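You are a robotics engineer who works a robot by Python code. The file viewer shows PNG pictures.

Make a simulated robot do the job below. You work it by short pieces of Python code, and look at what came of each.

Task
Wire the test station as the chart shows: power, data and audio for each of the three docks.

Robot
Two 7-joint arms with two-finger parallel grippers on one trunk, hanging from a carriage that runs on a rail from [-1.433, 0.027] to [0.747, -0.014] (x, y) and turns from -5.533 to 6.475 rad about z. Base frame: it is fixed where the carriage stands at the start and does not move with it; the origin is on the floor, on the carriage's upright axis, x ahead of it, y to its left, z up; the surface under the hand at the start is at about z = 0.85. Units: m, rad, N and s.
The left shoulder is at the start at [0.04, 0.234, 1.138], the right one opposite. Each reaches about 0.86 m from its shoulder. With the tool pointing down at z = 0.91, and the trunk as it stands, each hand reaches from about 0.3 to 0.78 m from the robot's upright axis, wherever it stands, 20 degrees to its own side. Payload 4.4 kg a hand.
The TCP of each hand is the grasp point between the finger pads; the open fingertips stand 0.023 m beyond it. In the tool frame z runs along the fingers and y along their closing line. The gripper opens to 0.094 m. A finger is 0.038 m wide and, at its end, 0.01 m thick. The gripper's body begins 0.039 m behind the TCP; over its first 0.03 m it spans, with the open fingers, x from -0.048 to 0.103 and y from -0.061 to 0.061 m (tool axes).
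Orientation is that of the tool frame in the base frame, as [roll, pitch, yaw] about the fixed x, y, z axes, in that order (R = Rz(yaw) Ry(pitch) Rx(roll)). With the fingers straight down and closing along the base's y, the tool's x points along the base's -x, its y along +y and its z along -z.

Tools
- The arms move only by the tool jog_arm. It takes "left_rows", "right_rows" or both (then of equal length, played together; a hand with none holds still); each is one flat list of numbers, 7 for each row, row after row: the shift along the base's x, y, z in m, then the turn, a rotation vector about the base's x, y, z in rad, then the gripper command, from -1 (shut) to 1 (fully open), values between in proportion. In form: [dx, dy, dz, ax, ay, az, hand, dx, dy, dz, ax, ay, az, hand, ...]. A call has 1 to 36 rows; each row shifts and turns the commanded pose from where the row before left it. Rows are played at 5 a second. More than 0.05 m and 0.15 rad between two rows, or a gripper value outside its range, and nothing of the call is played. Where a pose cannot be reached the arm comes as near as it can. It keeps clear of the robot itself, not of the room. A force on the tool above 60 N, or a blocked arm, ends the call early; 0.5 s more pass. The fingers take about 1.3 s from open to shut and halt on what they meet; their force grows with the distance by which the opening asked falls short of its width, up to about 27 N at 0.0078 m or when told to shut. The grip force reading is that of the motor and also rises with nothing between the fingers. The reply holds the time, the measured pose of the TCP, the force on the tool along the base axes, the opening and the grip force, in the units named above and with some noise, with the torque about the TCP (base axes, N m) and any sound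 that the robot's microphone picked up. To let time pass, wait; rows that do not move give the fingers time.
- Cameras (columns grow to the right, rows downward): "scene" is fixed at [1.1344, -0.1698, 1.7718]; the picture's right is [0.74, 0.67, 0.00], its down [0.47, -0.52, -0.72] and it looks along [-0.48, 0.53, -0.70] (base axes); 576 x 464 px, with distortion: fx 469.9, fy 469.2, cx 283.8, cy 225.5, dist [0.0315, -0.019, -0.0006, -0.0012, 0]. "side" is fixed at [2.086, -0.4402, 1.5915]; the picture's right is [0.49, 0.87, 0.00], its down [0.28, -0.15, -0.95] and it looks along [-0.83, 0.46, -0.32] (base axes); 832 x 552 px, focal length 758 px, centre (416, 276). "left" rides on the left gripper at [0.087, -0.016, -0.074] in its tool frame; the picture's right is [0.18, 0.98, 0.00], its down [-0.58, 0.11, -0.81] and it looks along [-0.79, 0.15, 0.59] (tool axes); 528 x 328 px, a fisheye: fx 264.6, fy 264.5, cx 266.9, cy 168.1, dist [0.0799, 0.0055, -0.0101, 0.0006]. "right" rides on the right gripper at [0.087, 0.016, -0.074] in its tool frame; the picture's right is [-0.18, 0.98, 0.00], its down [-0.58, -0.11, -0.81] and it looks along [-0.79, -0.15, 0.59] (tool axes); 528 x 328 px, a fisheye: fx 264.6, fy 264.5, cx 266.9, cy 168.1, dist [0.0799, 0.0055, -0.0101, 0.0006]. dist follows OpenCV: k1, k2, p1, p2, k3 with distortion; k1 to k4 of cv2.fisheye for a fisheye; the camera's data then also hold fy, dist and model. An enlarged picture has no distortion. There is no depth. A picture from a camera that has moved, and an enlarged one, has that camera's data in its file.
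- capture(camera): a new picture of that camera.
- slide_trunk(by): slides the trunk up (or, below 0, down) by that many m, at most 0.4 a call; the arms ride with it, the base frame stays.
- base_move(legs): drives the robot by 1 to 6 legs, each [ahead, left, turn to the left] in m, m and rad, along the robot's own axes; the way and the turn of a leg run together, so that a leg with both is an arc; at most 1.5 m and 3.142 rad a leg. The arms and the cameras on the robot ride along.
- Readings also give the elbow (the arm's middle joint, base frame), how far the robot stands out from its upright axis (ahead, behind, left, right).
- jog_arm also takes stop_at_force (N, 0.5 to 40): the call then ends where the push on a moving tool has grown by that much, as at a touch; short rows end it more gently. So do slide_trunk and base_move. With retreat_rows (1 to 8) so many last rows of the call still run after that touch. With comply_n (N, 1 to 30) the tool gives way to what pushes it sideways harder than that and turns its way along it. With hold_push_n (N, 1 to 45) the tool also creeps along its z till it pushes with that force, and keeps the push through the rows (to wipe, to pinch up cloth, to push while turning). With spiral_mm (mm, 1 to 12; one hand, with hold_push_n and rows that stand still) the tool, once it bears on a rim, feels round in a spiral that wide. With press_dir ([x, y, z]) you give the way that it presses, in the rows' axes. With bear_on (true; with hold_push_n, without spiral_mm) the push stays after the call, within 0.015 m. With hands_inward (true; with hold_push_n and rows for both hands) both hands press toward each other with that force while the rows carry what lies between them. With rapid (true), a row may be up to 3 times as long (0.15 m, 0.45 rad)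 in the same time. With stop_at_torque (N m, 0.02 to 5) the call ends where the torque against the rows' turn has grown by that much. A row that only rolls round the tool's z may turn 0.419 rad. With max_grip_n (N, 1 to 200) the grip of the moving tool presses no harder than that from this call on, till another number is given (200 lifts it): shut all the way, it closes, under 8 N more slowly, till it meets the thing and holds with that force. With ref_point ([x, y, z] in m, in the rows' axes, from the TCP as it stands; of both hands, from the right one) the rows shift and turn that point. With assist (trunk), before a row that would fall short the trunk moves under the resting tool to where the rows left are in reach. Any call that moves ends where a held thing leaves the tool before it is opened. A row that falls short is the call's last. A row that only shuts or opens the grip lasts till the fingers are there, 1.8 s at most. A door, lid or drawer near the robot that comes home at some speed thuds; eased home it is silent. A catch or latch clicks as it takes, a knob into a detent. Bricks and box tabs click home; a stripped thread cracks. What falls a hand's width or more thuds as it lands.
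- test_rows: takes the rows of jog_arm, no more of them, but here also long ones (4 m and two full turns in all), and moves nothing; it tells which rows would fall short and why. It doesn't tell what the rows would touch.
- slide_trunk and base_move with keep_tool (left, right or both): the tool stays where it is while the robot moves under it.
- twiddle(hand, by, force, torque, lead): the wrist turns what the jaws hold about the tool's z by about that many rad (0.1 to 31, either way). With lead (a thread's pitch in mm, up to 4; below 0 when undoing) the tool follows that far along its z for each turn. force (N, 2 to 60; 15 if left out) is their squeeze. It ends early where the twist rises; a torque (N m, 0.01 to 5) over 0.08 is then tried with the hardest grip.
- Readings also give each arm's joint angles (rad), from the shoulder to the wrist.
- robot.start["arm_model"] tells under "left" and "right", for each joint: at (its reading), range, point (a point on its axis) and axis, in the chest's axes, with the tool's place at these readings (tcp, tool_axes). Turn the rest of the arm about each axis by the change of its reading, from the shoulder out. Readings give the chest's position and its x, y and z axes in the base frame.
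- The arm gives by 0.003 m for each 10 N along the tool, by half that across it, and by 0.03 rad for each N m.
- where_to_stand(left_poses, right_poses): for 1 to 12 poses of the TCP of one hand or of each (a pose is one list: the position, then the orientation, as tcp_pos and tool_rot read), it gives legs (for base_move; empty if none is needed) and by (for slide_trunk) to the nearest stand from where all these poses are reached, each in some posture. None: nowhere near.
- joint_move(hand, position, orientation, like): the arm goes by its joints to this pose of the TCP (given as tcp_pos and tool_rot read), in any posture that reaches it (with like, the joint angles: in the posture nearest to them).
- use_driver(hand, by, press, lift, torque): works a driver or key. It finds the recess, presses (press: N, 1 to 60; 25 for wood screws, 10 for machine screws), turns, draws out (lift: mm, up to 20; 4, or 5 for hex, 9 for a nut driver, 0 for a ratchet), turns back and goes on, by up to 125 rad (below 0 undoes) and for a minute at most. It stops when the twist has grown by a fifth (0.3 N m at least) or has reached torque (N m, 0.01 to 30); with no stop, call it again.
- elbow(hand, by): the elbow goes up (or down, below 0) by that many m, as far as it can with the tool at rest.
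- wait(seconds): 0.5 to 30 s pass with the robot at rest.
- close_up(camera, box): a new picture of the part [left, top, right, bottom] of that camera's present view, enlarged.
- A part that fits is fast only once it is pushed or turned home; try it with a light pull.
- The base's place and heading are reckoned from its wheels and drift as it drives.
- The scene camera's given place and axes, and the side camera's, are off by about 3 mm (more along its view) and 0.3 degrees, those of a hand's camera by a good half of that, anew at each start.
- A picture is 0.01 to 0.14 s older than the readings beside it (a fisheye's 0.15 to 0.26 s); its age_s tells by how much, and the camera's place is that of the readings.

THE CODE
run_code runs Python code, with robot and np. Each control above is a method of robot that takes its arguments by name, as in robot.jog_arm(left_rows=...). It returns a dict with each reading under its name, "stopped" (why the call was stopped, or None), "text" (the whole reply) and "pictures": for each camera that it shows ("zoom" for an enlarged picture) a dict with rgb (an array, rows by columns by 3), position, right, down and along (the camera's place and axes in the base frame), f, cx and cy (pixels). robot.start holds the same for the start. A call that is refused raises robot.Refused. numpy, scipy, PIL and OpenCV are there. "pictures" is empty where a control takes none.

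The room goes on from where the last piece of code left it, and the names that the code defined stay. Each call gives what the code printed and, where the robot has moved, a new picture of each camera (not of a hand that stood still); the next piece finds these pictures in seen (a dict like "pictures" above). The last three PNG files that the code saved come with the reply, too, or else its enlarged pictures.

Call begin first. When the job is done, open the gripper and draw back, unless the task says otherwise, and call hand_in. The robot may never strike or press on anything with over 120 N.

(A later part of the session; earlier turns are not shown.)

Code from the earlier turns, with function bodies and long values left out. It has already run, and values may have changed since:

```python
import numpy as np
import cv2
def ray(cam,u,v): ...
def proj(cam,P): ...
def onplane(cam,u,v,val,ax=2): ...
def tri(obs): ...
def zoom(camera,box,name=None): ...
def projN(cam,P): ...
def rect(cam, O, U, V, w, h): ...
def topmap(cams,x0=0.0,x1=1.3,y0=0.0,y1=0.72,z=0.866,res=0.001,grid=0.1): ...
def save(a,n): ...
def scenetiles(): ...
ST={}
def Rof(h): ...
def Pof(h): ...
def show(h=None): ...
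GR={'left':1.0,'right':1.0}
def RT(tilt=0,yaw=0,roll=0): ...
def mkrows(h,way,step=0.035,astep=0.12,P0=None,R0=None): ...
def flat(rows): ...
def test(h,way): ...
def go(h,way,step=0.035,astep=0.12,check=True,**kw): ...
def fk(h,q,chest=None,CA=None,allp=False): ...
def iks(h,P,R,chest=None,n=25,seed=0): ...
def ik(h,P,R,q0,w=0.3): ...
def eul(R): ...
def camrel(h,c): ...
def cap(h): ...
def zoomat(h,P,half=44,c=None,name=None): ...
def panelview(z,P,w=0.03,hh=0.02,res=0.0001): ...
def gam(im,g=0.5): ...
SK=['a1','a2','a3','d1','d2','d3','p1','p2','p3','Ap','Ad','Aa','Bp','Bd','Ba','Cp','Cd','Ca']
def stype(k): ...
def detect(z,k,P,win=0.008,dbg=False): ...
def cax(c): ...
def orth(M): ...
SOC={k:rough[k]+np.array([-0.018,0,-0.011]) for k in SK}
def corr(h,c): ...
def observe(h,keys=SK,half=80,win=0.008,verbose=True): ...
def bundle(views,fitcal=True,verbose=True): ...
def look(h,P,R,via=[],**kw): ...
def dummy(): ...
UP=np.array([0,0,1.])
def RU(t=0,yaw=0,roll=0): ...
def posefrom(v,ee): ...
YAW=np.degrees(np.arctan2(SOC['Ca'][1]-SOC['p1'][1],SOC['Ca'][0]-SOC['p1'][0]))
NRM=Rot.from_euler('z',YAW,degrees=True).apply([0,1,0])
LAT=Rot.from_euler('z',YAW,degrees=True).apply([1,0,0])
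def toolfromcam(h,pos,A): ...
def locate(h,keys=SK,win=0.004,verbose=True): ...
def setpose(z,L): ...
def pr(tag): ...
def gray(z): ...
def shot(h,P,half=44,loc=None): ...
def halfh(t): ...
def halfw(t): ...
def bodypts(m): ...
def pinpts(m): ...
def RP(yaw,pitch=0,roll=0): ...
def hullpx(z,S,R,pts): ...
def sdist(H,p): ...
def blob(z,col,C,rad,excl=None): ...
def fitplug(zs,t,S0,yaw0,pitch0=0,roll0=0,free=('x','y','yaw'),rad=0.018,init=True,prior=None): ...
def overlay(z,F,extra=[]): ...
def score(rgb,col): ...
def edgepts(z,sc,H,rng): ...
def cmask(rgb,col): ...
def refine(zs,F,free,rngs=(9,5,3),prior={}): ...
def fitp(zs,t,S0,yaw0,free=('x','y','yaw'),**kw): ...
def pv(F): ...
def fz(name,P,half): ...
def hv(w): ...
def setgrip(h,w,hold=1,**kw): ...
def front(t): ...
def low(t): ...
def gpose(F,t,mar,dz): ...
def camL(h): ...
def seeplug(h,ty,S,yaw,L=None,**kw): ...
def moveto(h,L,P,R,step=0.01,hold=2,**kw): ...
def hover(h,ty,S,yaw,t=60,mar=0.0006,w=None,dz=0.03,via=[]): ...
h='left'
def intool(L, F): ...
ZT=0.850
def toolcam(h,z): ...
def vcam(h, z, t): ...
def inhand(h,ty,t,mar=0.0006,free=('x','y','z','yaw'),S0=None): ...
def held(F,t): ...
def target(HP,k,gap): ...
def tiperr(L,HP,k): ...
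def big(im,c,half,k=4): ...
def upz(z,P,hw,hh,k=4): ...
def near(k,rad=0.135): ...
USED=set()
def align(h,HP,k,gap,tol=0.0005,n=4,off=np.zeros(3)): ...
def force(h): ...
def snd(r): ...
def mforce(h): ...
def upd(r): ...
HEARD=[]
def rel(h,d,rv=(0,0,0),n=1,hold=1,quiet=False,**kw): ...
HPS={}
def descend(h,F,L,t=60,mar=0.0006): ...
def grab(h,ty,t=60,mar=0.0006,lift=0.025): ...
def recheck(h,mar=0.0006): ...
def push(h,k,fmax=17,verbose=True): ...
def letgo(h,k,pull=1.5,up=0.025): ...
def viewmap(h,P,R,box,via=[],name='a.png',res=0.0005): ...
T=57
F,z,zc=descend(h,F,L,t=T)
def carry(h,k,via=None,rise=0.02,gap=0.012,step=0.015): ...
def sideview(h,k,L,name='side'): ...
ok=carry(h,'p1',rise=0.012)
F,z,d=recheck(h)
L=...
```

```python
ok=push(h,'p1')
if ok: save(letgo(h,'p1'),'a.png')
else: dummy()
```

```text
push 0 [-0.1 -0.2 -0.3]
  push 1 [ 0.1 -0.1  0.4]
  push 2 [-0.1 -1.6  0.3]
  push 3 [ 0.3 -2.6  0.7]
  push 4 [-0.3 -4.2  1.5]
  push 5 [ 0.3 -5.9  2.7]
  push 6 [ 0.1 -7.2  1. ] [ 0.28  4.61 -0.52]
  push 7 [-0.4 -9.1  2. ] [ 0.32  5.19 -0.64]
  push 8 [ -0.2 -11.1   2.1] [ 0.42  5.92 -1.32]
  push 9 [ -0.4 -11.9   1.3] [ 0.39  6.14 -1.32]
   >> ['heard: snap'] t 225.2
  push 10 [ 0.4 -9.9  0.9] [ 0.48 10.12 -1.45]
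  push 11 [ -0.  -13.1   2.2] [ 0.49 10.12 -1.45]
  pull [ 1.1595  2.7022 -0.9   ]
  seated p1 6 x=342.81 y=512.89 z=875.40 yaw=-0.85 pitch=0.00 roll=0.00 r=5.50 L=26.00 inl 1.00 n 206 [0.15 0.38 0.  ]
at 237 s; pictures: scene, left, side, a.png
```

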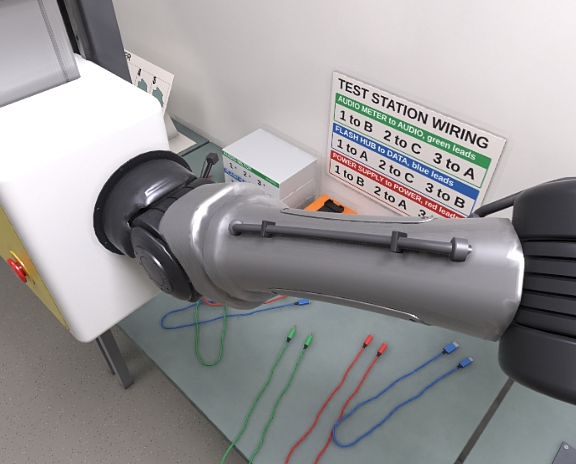

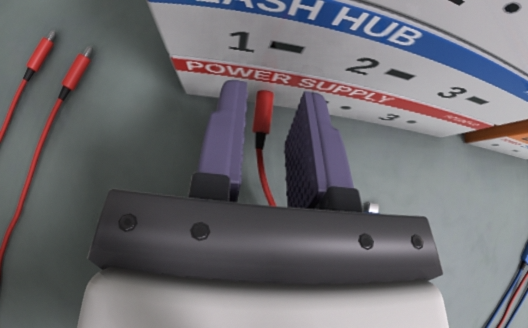

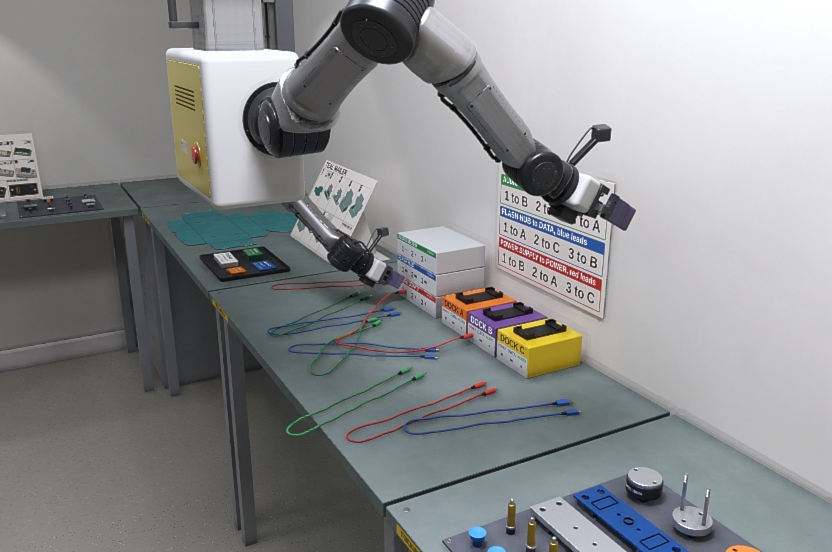

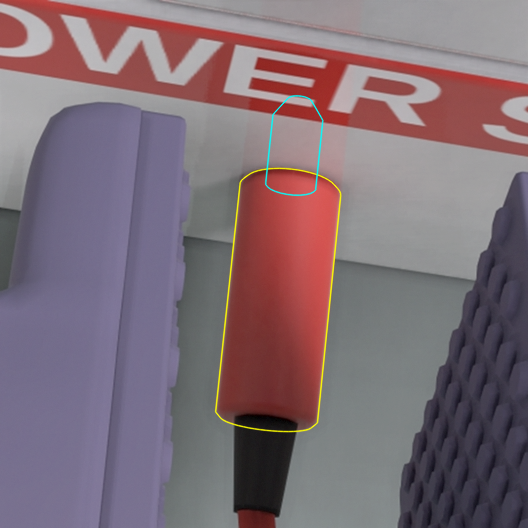

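```python
def held(F,t): return dict(S=RU(t).T@(F['S']+[0,0,0.0005]),R=RU(t).T@F['R'],t=t,ty=F['t'],m=F['m'])
def pick(h,ty,S,yaw,t=60,via=[],mar=0.0006,w=None):
    F,z,L=hover(h,ty,S,yaw,t=t,via=via,mar=mar,w=w)
    F,z,zc=descend(h,F,L,t=t,mar=mar)
    if abs(zc)<0.002 and abs(F['S'][0])<0.003 and abs(F['S'][1]-front(t)-mar)<0.0012:
        save(np.hstack([overlay(z,F),grab(h,ty,t,mar)]),'a.png');return True
    save(overlay(z,F),'a.png');print('NOT GRABBED');return False
pick(h,'p',[0.2065,0.537],-20,via=[(Pof(h)+[0,-0.03,0.03],None),([0.19,0.44,0.96],RU(60,-10))])
```

```text
x=208.29 y=536.44 z=855.50 yaw=-20.37 pitch=0.00 roll=0.00 r=5.50 L=26.00 inl 0.97 n 204
  low x=206.06 y=536.76 z=855.50 yaw=-20.30 pitch=0.00 roll=0.00 r=5.50 L=26.00 inl 0.97 n 237 [ -2.33  31.06 -27.32] 0.12
  low x=207.89 y=538.69 z=855.50 yaw=-20.42 pitch=0.00 roll=0.00 r=5.50 L=26.00 inl 0.94 n 237 [  0.45  30.1  -27.75] 0.07
  touch True corner over table -0.2 mm F [ 0.2     0.0038 -0.3   ] x=0.86 y=30.40 z=-22.45 yaw=0.05 pitch=0.00 roll=0.00 r=5.50 L=26.00 inl 0.93 n 243
  grip 0.0099 27.0 [-0.5924 -0.4112 -0.3   ]
  closed x=0.21 y=30.38 z=-22.45 yaw=-0.10 pitch=0.00 roll=0.00 r=5.50 L=26.00 inl 0.88 n 127
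  lifted x=0.21 y=30.38 z=-22.45 yaw=-0.10 pitch=0.00 roll=0.00 r=5.50 L=26.00 inl 0.90 n 127 [-0.8074  0.3849  0.2   ]
at 250 s; pictures: scene, left, side, a.png
```

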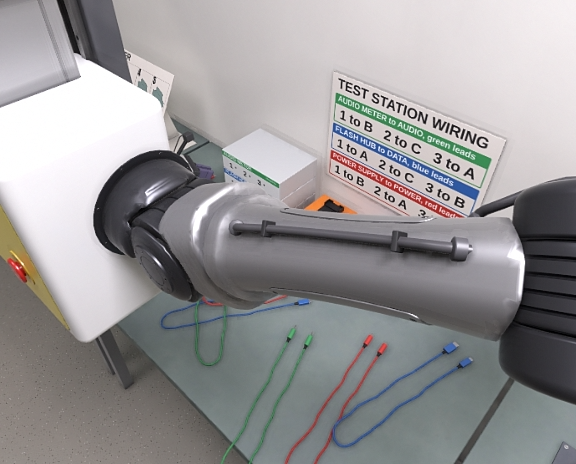

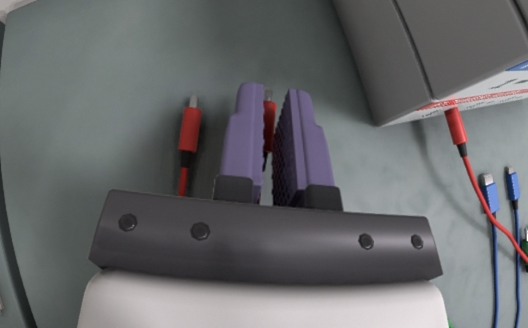

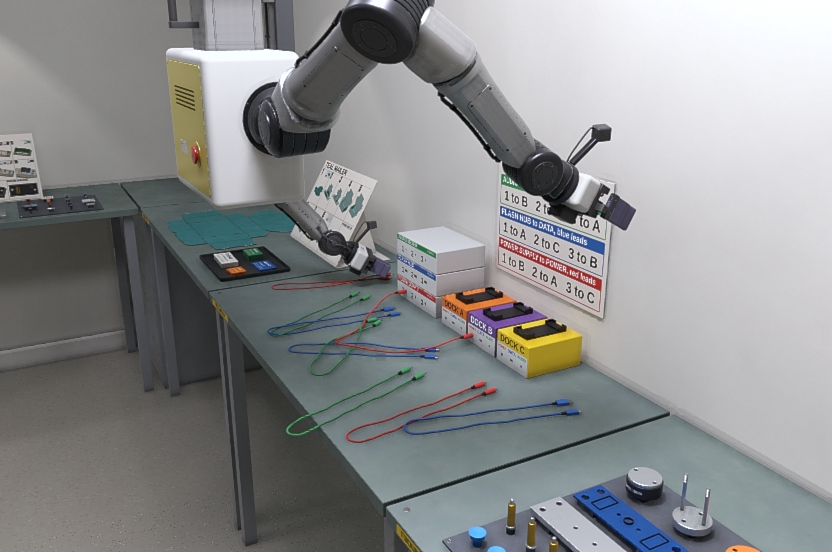

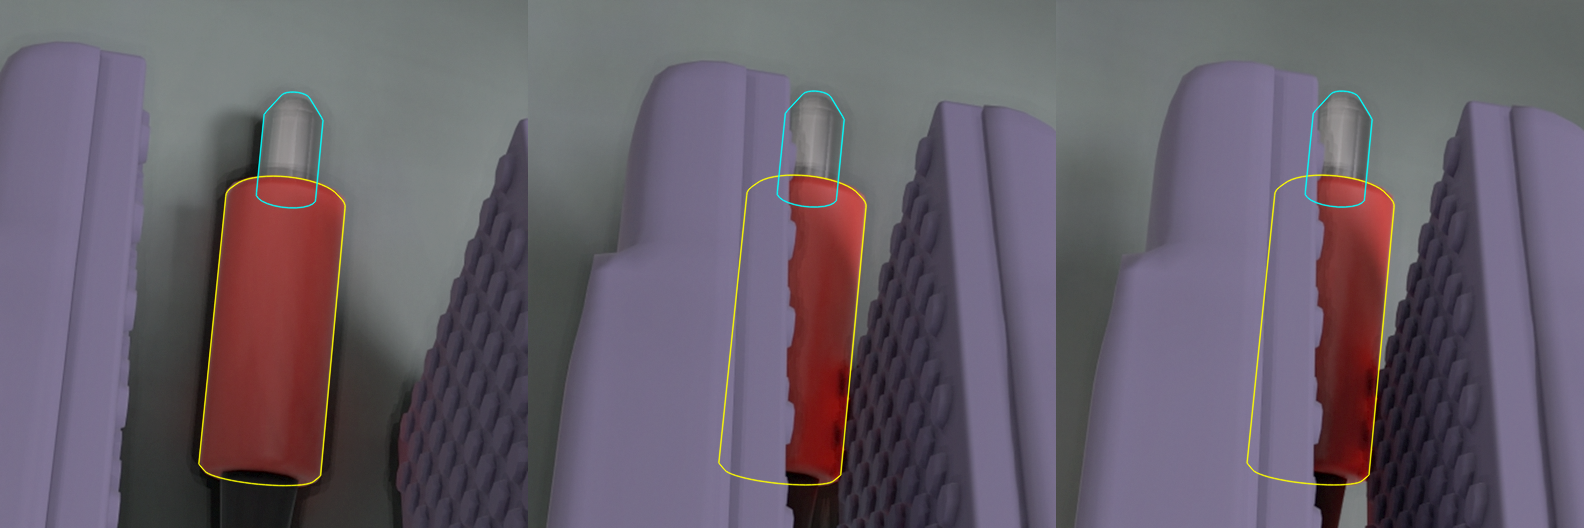

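```python
via=[([0.21,0.49,1.0],RU(60,-10)),([0.25,0.44,1.06],RU(60,-5)),([0.45,0.43,1.06],RU(60,-5)),([0.555,0.43,1.0],RU(60,-2))]
print(test(h,via))
ok=carry(h,'Ap',via=via,step=0.02)
F,z,d=recheck(h)
if ok:
    L,d=align(h,HPS[h],'Ap',0.003);save(np.hstack([cv2.resize(sideview(h,'Ap',L),(768,528)),overlay(z,F)]),'a.png')
```

```text
every row is in reach
  carried [ 0.5037 -0.1906 -0.6   ] 0.0099
  recheck [-0.02 -0.15  0.  ] -0.36 0.921875
  align 4 [  0.64 -11.77   0.74] [-0.03 -0.15  0.08]
  align 4 [-0.9  -3.91 -0.7 ] [0.26 0.33 0.1 ]
  align 4 [-0.23 -3.63  0.61] [-0.15 -0.14 -0.19]
  align 4 [-0.04 -3.75 -0.46] [-0.2  -0.14 -0.23]
at 279 s; pictures: scene, left, side, a.png
```

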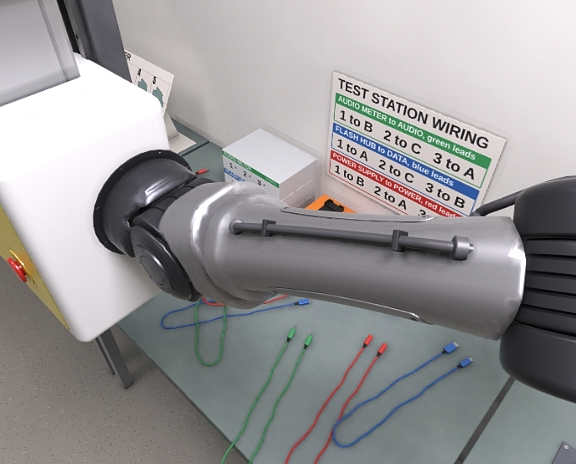

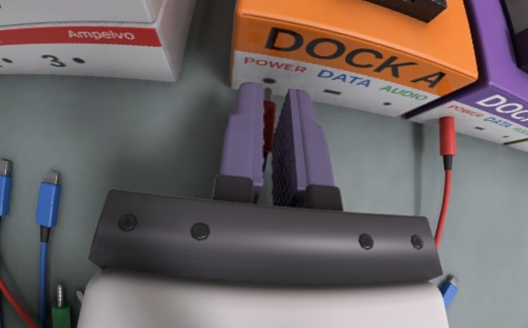

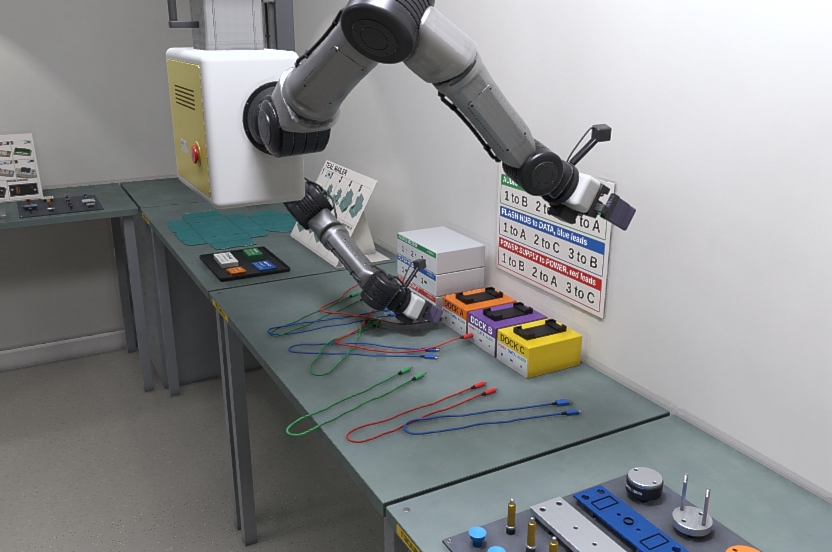

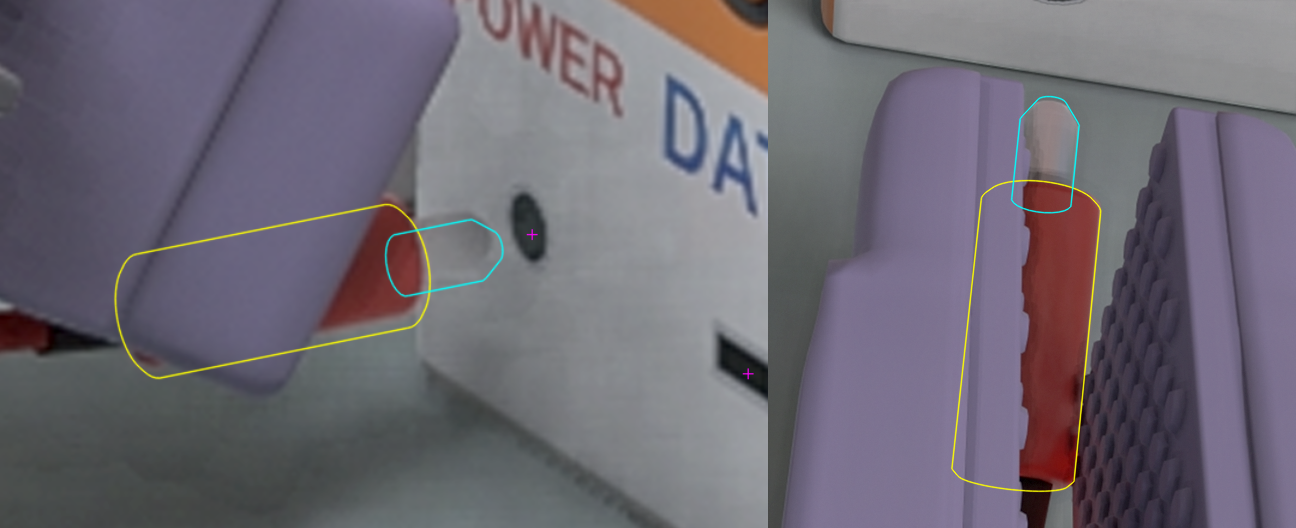

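```python
ok=push(h,'Ap',verbose=False)
if ok:
    save(letgo(h,'Ap'),'b.png')
    viewmap(h,[0.28,0.42,1.03],RU(40),(0.05,0.55,0.22,0.6),via=[(Pof(h)+[0,-0.04,0.06],None)])
else: dummy()
```

```text
push 6 [-1.5 -6.8  2.4] [ 0.17  4.68 -1.07]
  push 7 [-1.6 -8.2  1.8] [ 0.18  5.04 -1.11]
  push 8 [ -1.3 -10.4   0. ] [ 0.32  5.77 -1.47]
  push 9 [ -2.2 -12.    1.2] [ 0.31  6.35 -1.48]
   >> ['heard: snap'] t 294.2
  push 10 [-0.8 -8.8 -0.4] [ 0.16 10.06 -1.42]
  push 11 [ -1.8 -12.    3.1] [ 0.22 10.16 -1.51]
  push 12 [ -1.3 -14.4   2.4] [ 0.23 10.19 -1.57]
  pull [ 1.7613  1.5433 -3.26  ]
  seated Ap 3 x=559.99 y=508.65 z=872.53 yaw=-1.46 pitch=0.00 roll=0.00 r=5.50 L=26.00 inl 0.97 n 206 [-0.01  0.24  0.  ]
at 310 s; pictures: scene, left, side, b.png, a.png
```

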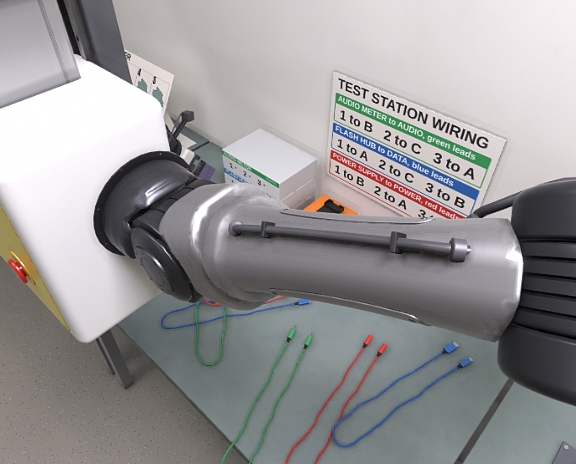

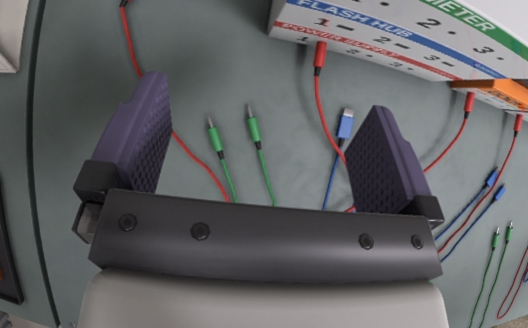

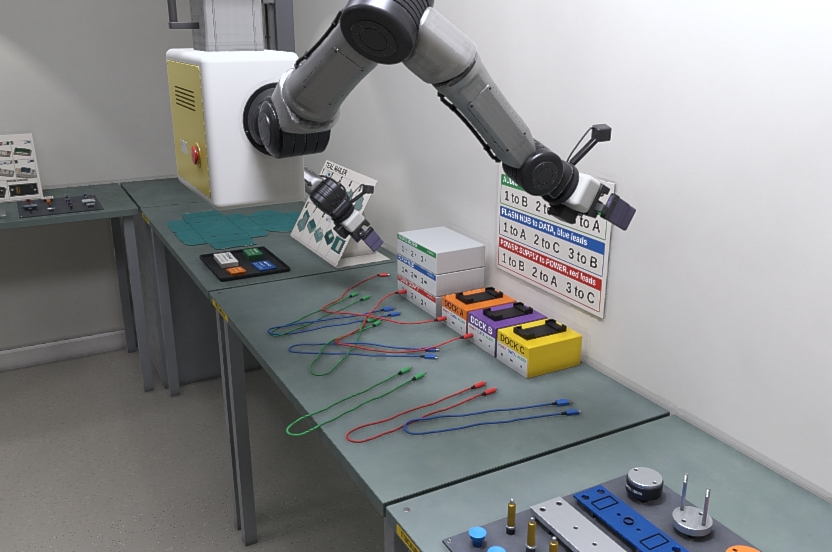

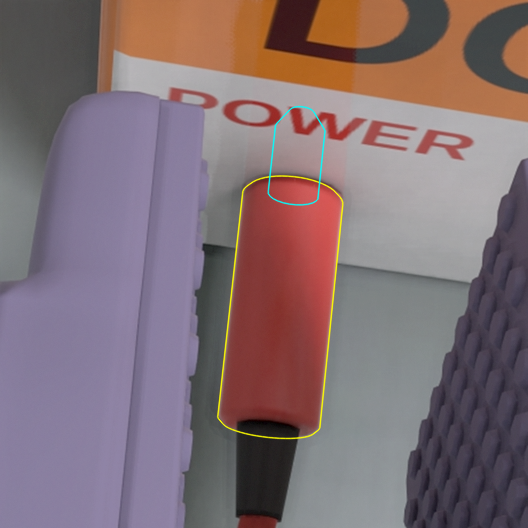

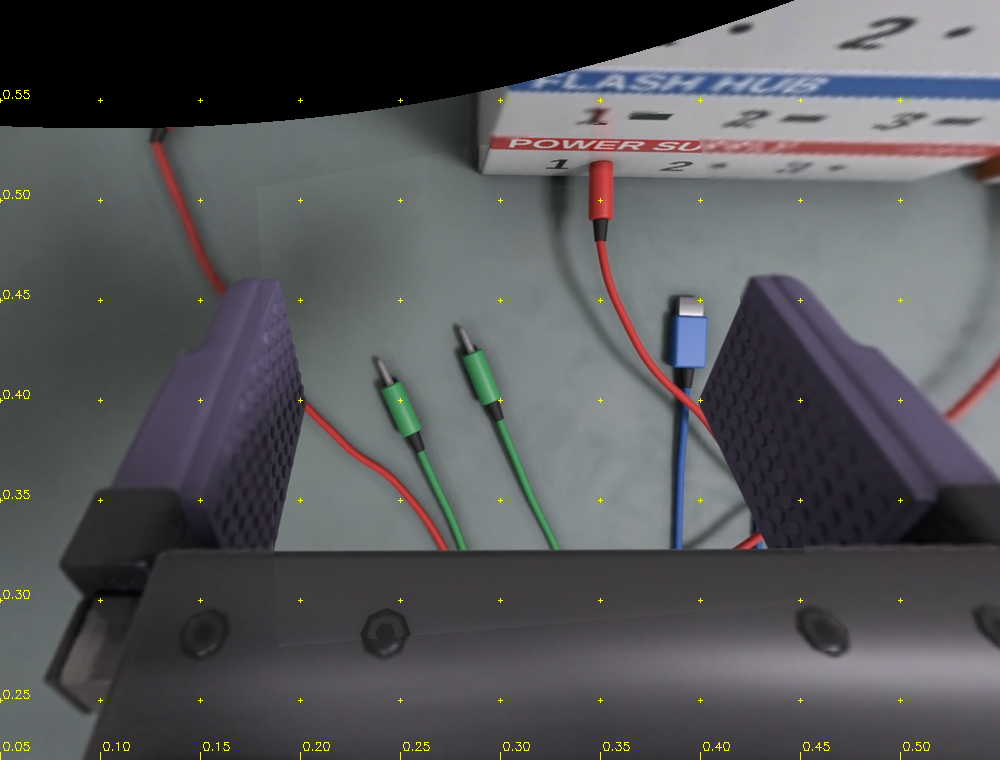

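```python
viewmap(h,[0.17,0.52,1.0],RU(50),(-0.05,0.35,0.38,0.7));
```

```text
at 312 s; pictures: scene, left, side, a.png
```

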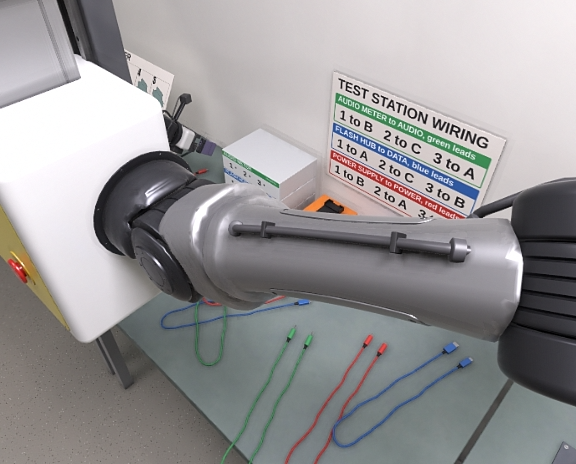

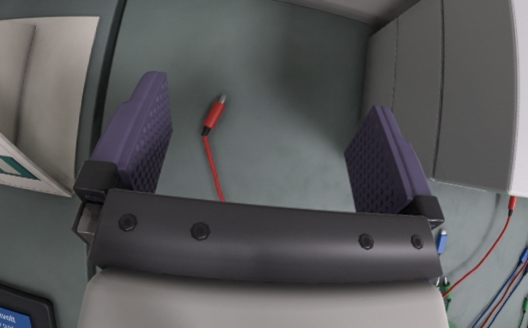

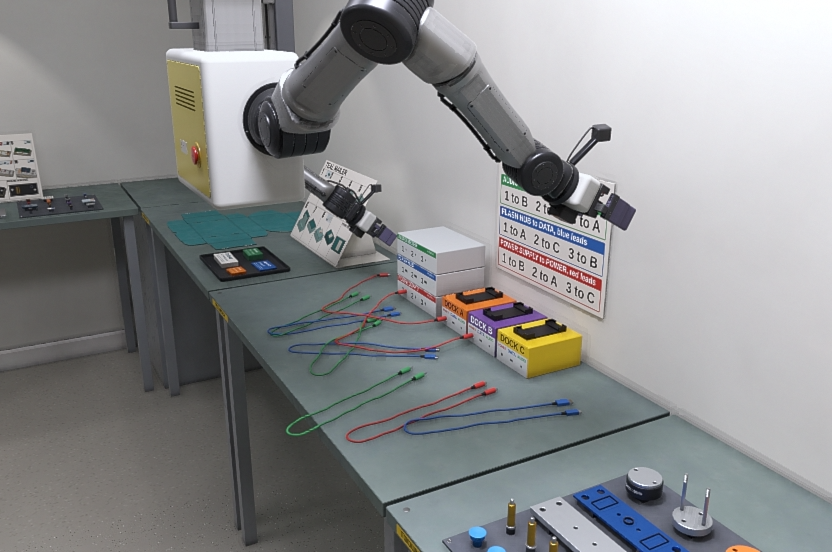

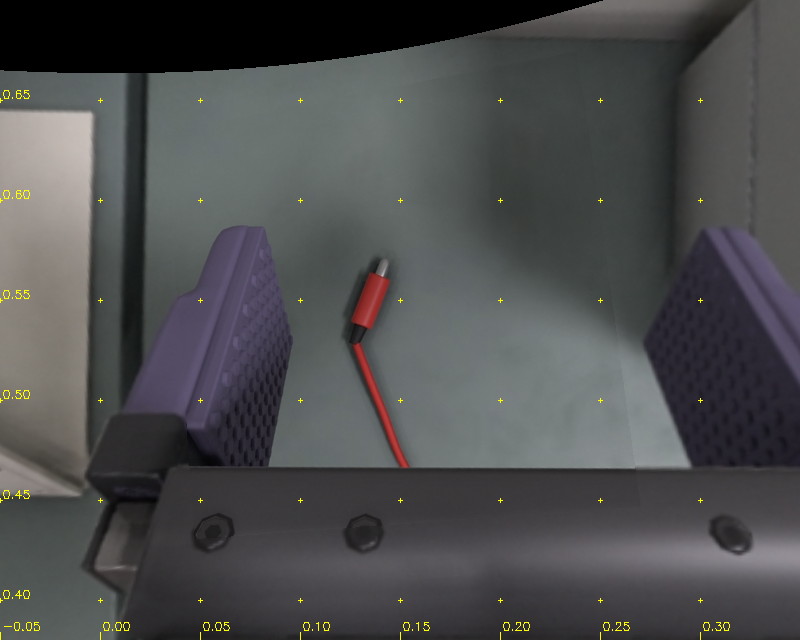

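```python
def bring(h,k,via=None,rise=0.02,step=0.02):
    ok=carry(h,k,via=via,rise=rise,step=step)
    F,z,d=recheck(h)
    if ok and np.linalg.norm(d)<0.0008:
        L,d=align(h,HPS[h],k,0.003);save(np.hstack([cv2.resize(sideview(h,k,L),(768,528)),overlay(z,F)]),'b.png');return True
    save(overlay(z,F),'b.png');return False
if pick(h,'p',[0.14,0.562],-20):
    show(h)
    via=[([0.15,0.50,0.96],RU(60,-15)),([0.22,0.44,1.0],RU(60,-5)),([0.39,0.43,0.98],RU(60,-2))]
    bring(h,'p2',via)
```

```text
x=141.62 y=561.23 z=855.50 yaw=-21.35 pitch=0.00 roll=0.00 r=5.50 L=26.00 inl 0.57 n 205
  low x=140.78 y=562.20 z=855.50 yaw=-21.34 pitch=0.00 roll=0.00 r=5.50 L=26.00 inl 0.92 n 231 [  0.95  29.79 -27.83] -0.28
  touch True corner over table 0.3 mm F [0.1943 0.3037 1.4   ] x=1.35 y=29.23 z=-22.45 yaw=-0.29 pitch=0.00 roll=0.00 r=5.50 L=26.00 inl 0.92 n 243
  grip 0.0099 27.4 [ 0.3056 -0.2943  0.1   ]
  closed x=0.37 y=29.73 z=-22.45 yaw=-0.37 pitch=0.00 roll=0.00 r=5.50 L=26.00 inl 0.90 n 101
  lifted x=0.33 y=29.73 z=-22.45 yaw=0.05 pitch=0.00 roll=0.00 r=5.50 L=26.00 inl 0.96 n 83 [ 0.6018 -0.0887 -0.5   ]
left [0.127  0.5345 0.9034] [ 3.135 -1.045  1.21 ] F [0.6, -0.1, -0.5] w 0.0099 g 27.3 q [0.244, 0.759, -0.508, 1.019, -0.873, 0.377, -1.562] el [0.1153, 0.126, 1.1516]
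t 323.1 stopped None
  carried [-0.3812 -1.0073  0.8   ] 0.0099
  recheck [-0.07 -0.18  0.  ] -0.14 0.9456521739130435
  align 3 [  1.96 -11.78  -1.18] [ 0.05 -0.18  0.28]
  align 4 [-0.75 -3.94  0.86] [-0.01 -0.19 -0.43]
  align 4 [ 0.63 -3.62 -0.21] [ 0.01 -0.23 -0.19]
  align 4 [ 0.32 -3.96 -0.4 ] [-0.    0.38  0.65]
  align 4 [-0.26 -2.9   0.68] [ 0.01 -0.13 -0.19]
at 345 s; pictures: scene, left, side, a.png, b.png
```

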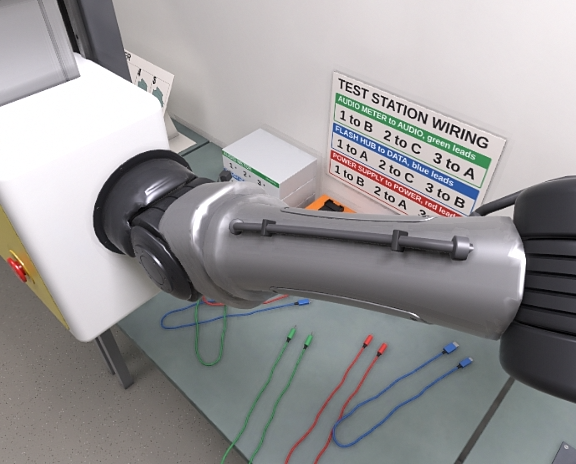

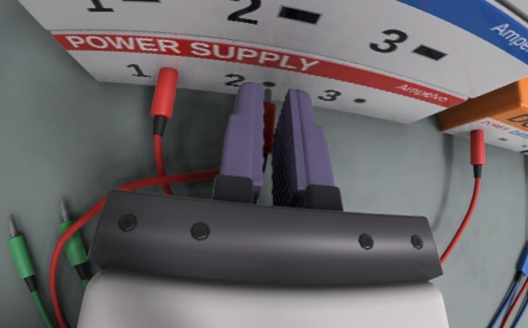

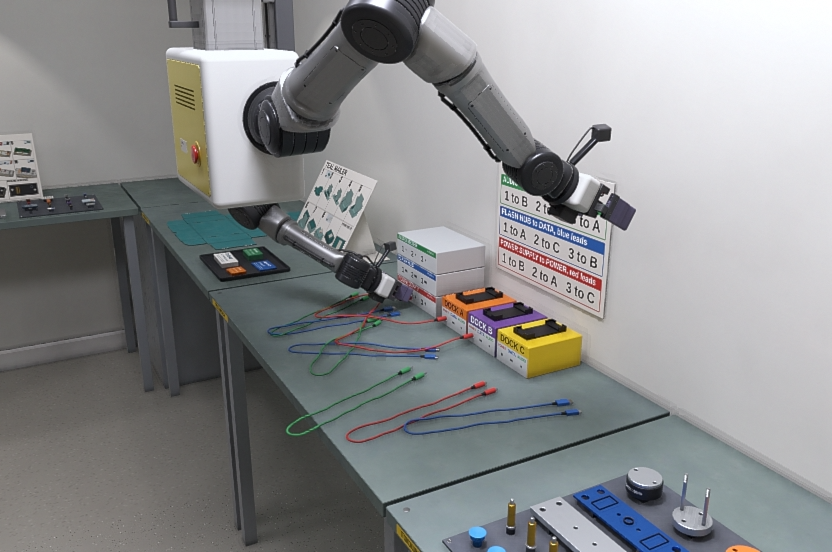

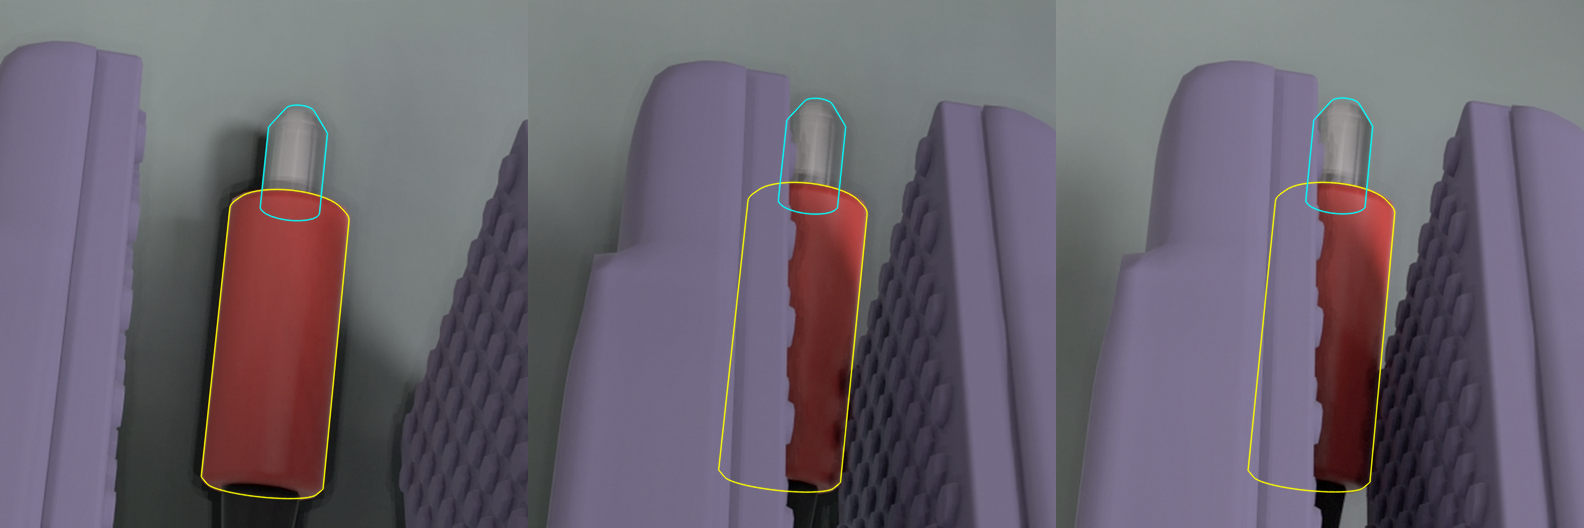

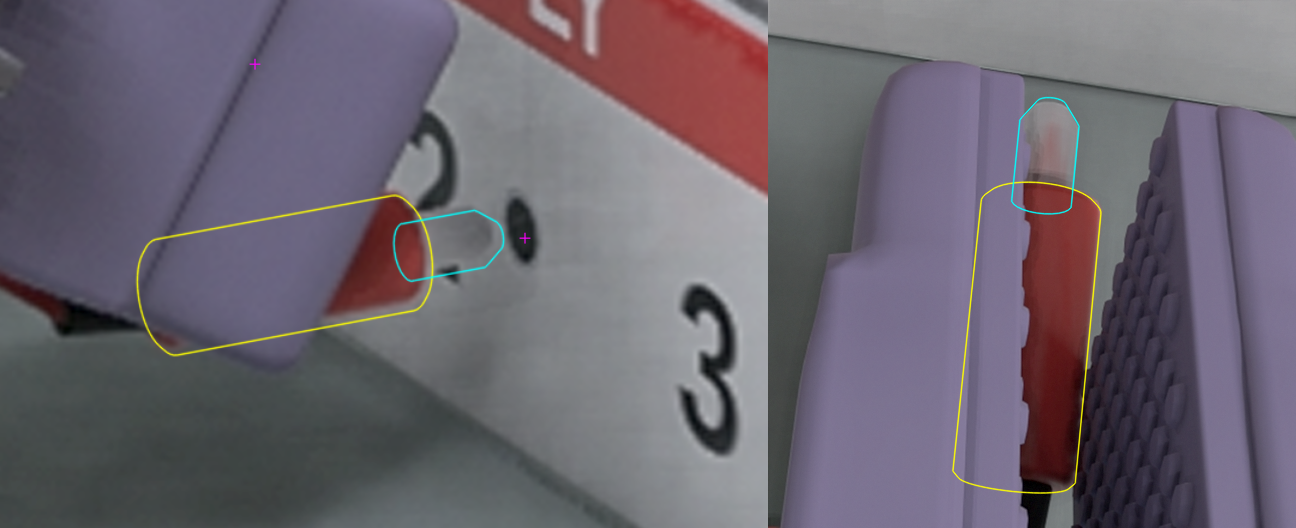

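```python
ok=push(h,'p2',verbose=False)
if ok:
    save(letgo(h,'p2'),'b.png');show(h)
    viewmap(h,[0.40,0.36,1.05],RU(35),(0.15,0.75,0.12,0.55),via=[(Pof(h)+[0,-0.04,0.06],None)])
    show(h)
else: dummy()
```

```text
push 5 [ 0.9 -6.2  2.3] [0.12 4.45 0.03]
  push 6 [ 1.  -7.7  1.6] [ 0.17  4.9  -0.29]
  push 7 [ 0.2 -9.2  1.9] [ 0.17  5.35 -0.31]
  push 8 [  0.2 -11.1   2.6] [ 0.11  6.06 -0.7 ]
  push 9 [ 1.1 -8.9 -0.3] [ 0.12  8.3  -1.02]
   >> ['heard: snap'] t 360.3
  push 10 [ 0.3 -9.8  0.2] [ 0.11  9.93 -0.99]
  push 11 [ -0.2 -13.    1.6] [ 0.1   9.95 -0.97]
  pull [-0.1063  2.4684 -1.07  ]
  seated p2 4 x=397.50 y=511.60 z=875.42 yaw=-1.20 pitch=0.00 roll=0.00 r=5.50 L=26.00 inl 0.98 n 205 [-0.03  0.15  0.  ]
left [0.3961 0.4689 0.9221] [ 3.138 -1.047  1.554] F [1.0, -0.4, 1.2] w 0.0236 g 0.1 q [0.346, 0.675, -1.171, 1.684, -0.55, -0.89, -1.553] el [0.1549, 0.1498, 1.1332]
t 370.9 stopped None
left [0.3985 0.3609 1.0515] [-3.142 -0.613  1.571] F [0.2, 0.0, -0.1] w 0.0937 g 0.1 q [0.433, 0.89, -1.159, 2.327, 0.143, -1.436, -1.843] el [0.092, 0.1514, 1.1909]
t 373.6 stopped None
at 374 s; pictures: scene, left, side, b.png, a.png
```

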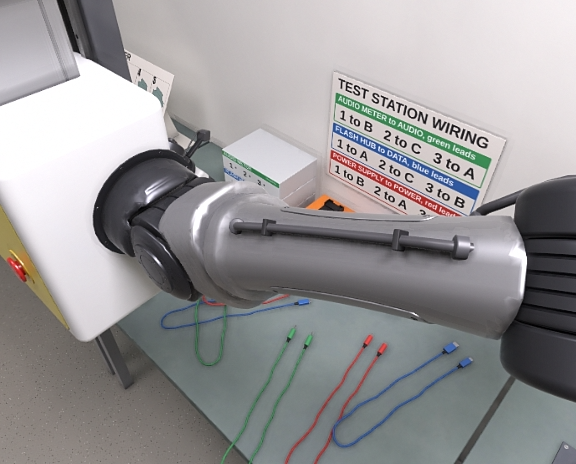

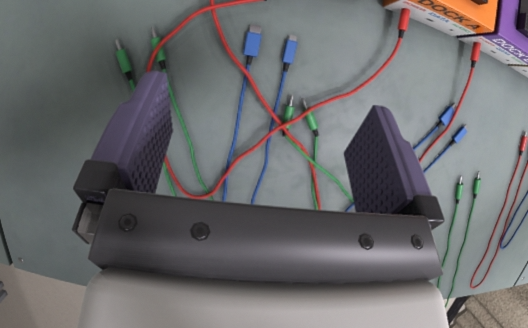

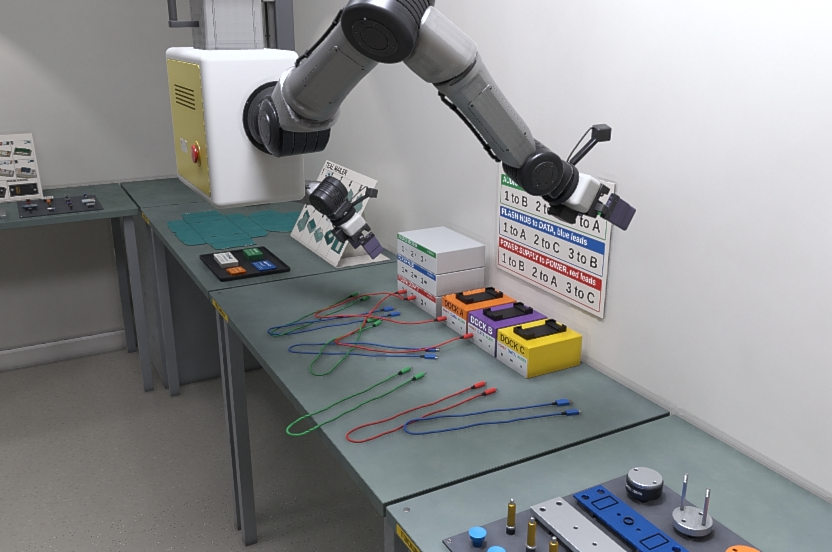

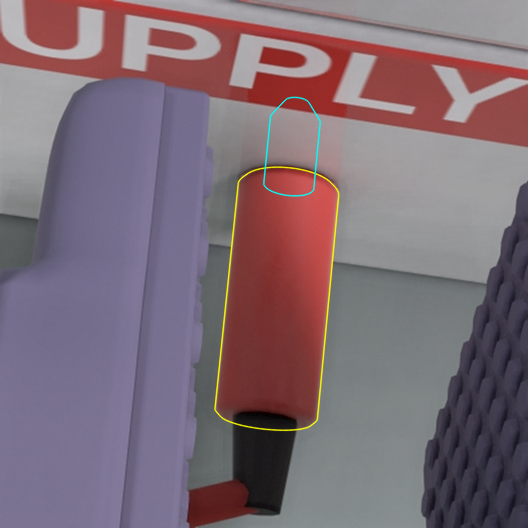

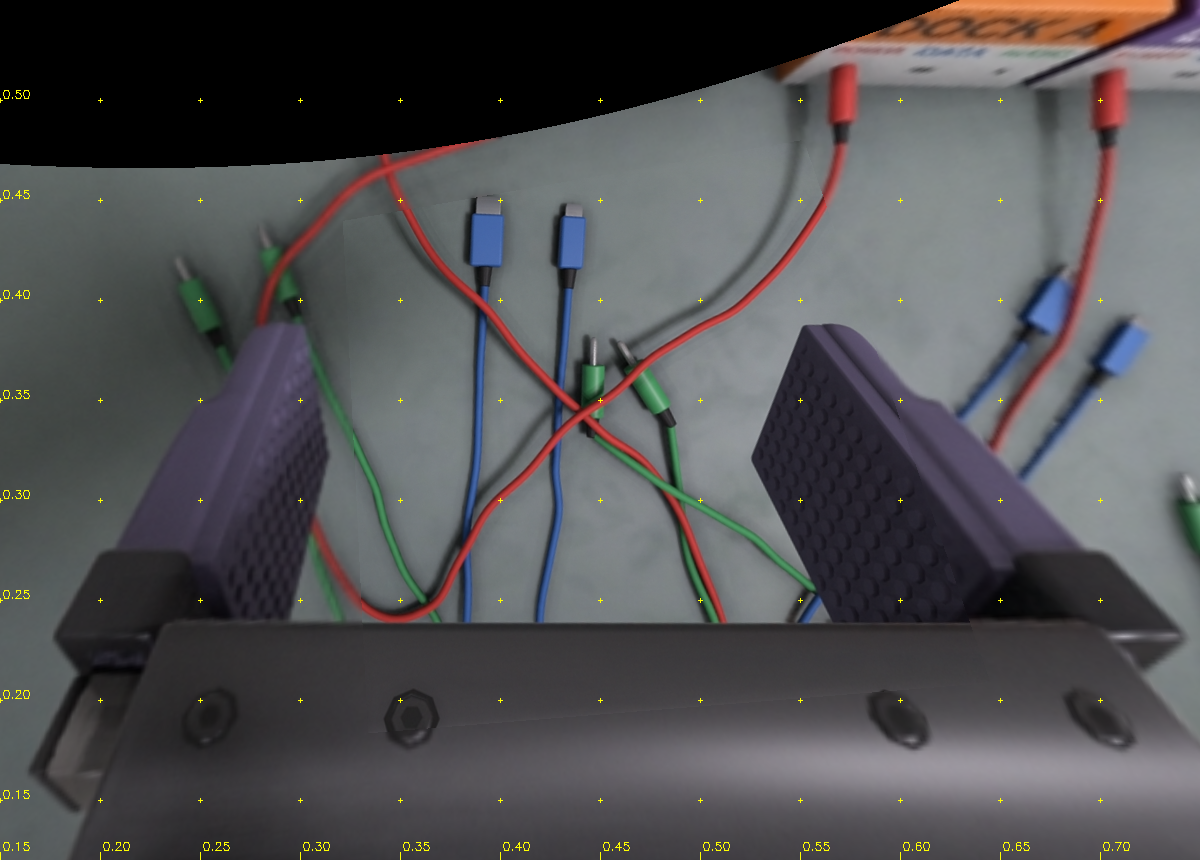

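```python
im1=viewmap(h,[0.40,0.38,1.08],RU(8),(0.15,0.85,0.0,0.52),name=None,res=0.0007)
im2=viewmap(h,[0.60,0.38,1.08],RU(8),(0.3,1.0,0.0,0.52),name=None,res=0.0007)
save(im1,'a.png');save(im2,'b.png')
```

```text
at 378 s; pictures: scene, left, side, a.png, b.png
```

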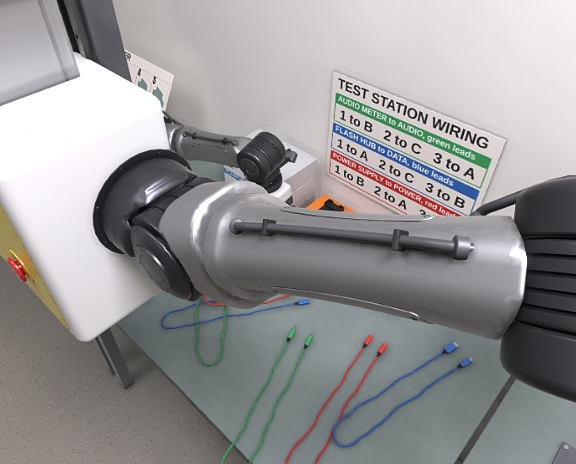

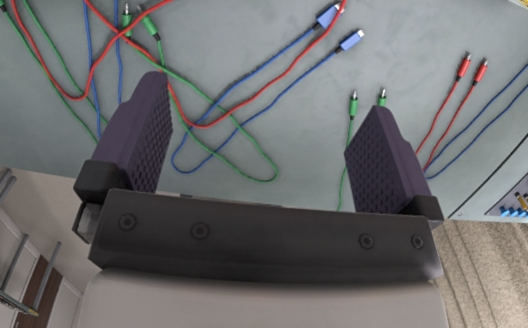

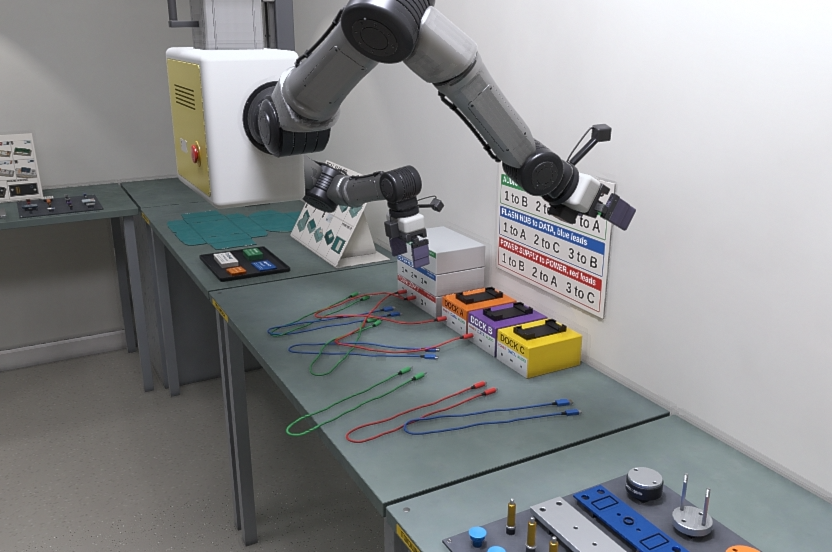

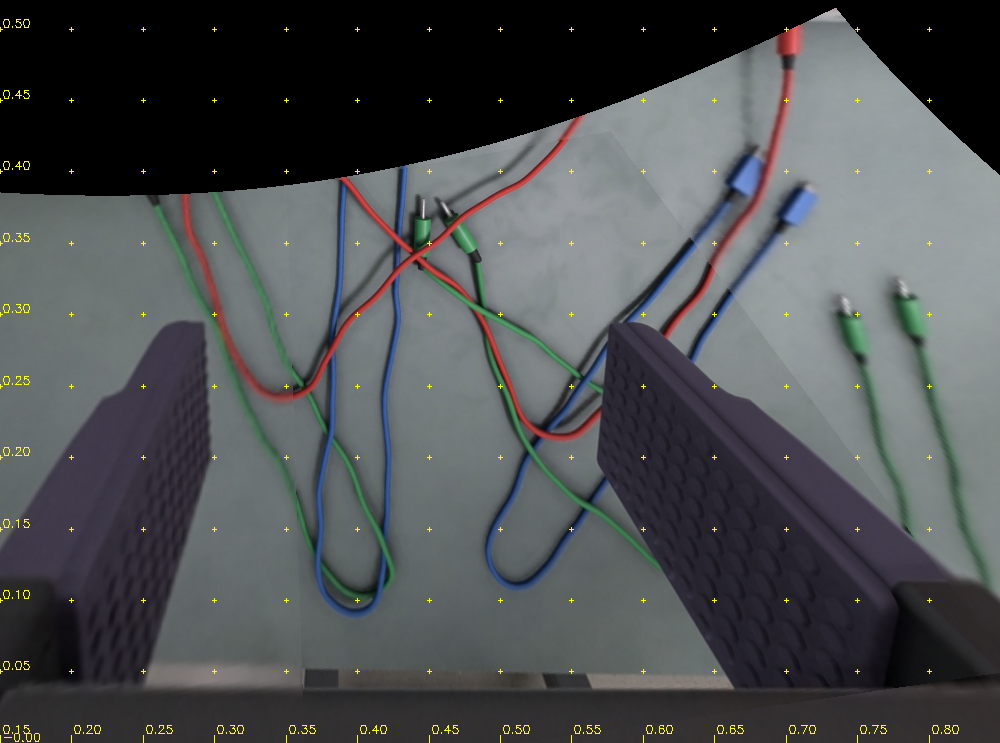

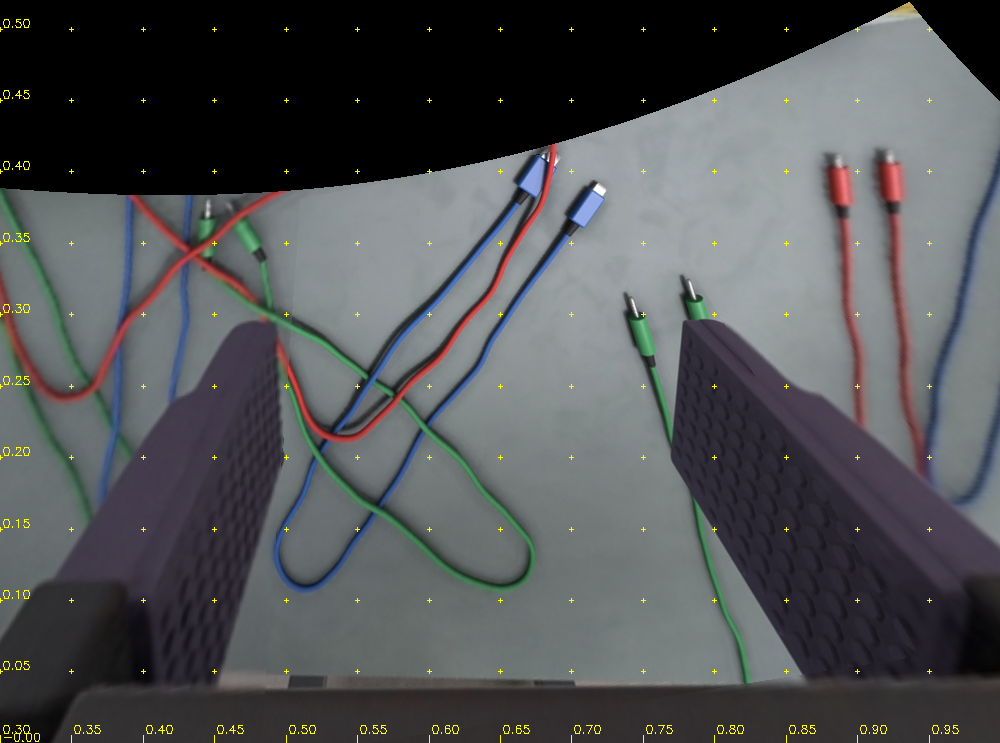

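```python
go(h,[([0.50,0.36,1.0],RU(25))]);upd(robot.wait(seconds=0.6))
z=shot(h,[0.465,0.33,0.858],62);save(gam(z['rgb'],0.8),'a.png')
save(topmap([z],0.40,0.54,0.26,0.40,0.856,0.0002,0.02),'b.png')
zs=fz('side',[0.47,0.33,0.86],69);save(upz(zs,[0.47,0.32,0.86],200,110,3)['rgb'],'c.png')
```

```text
at 380 s; pictures: scene, left, side, a.png, b.png, c.png
```

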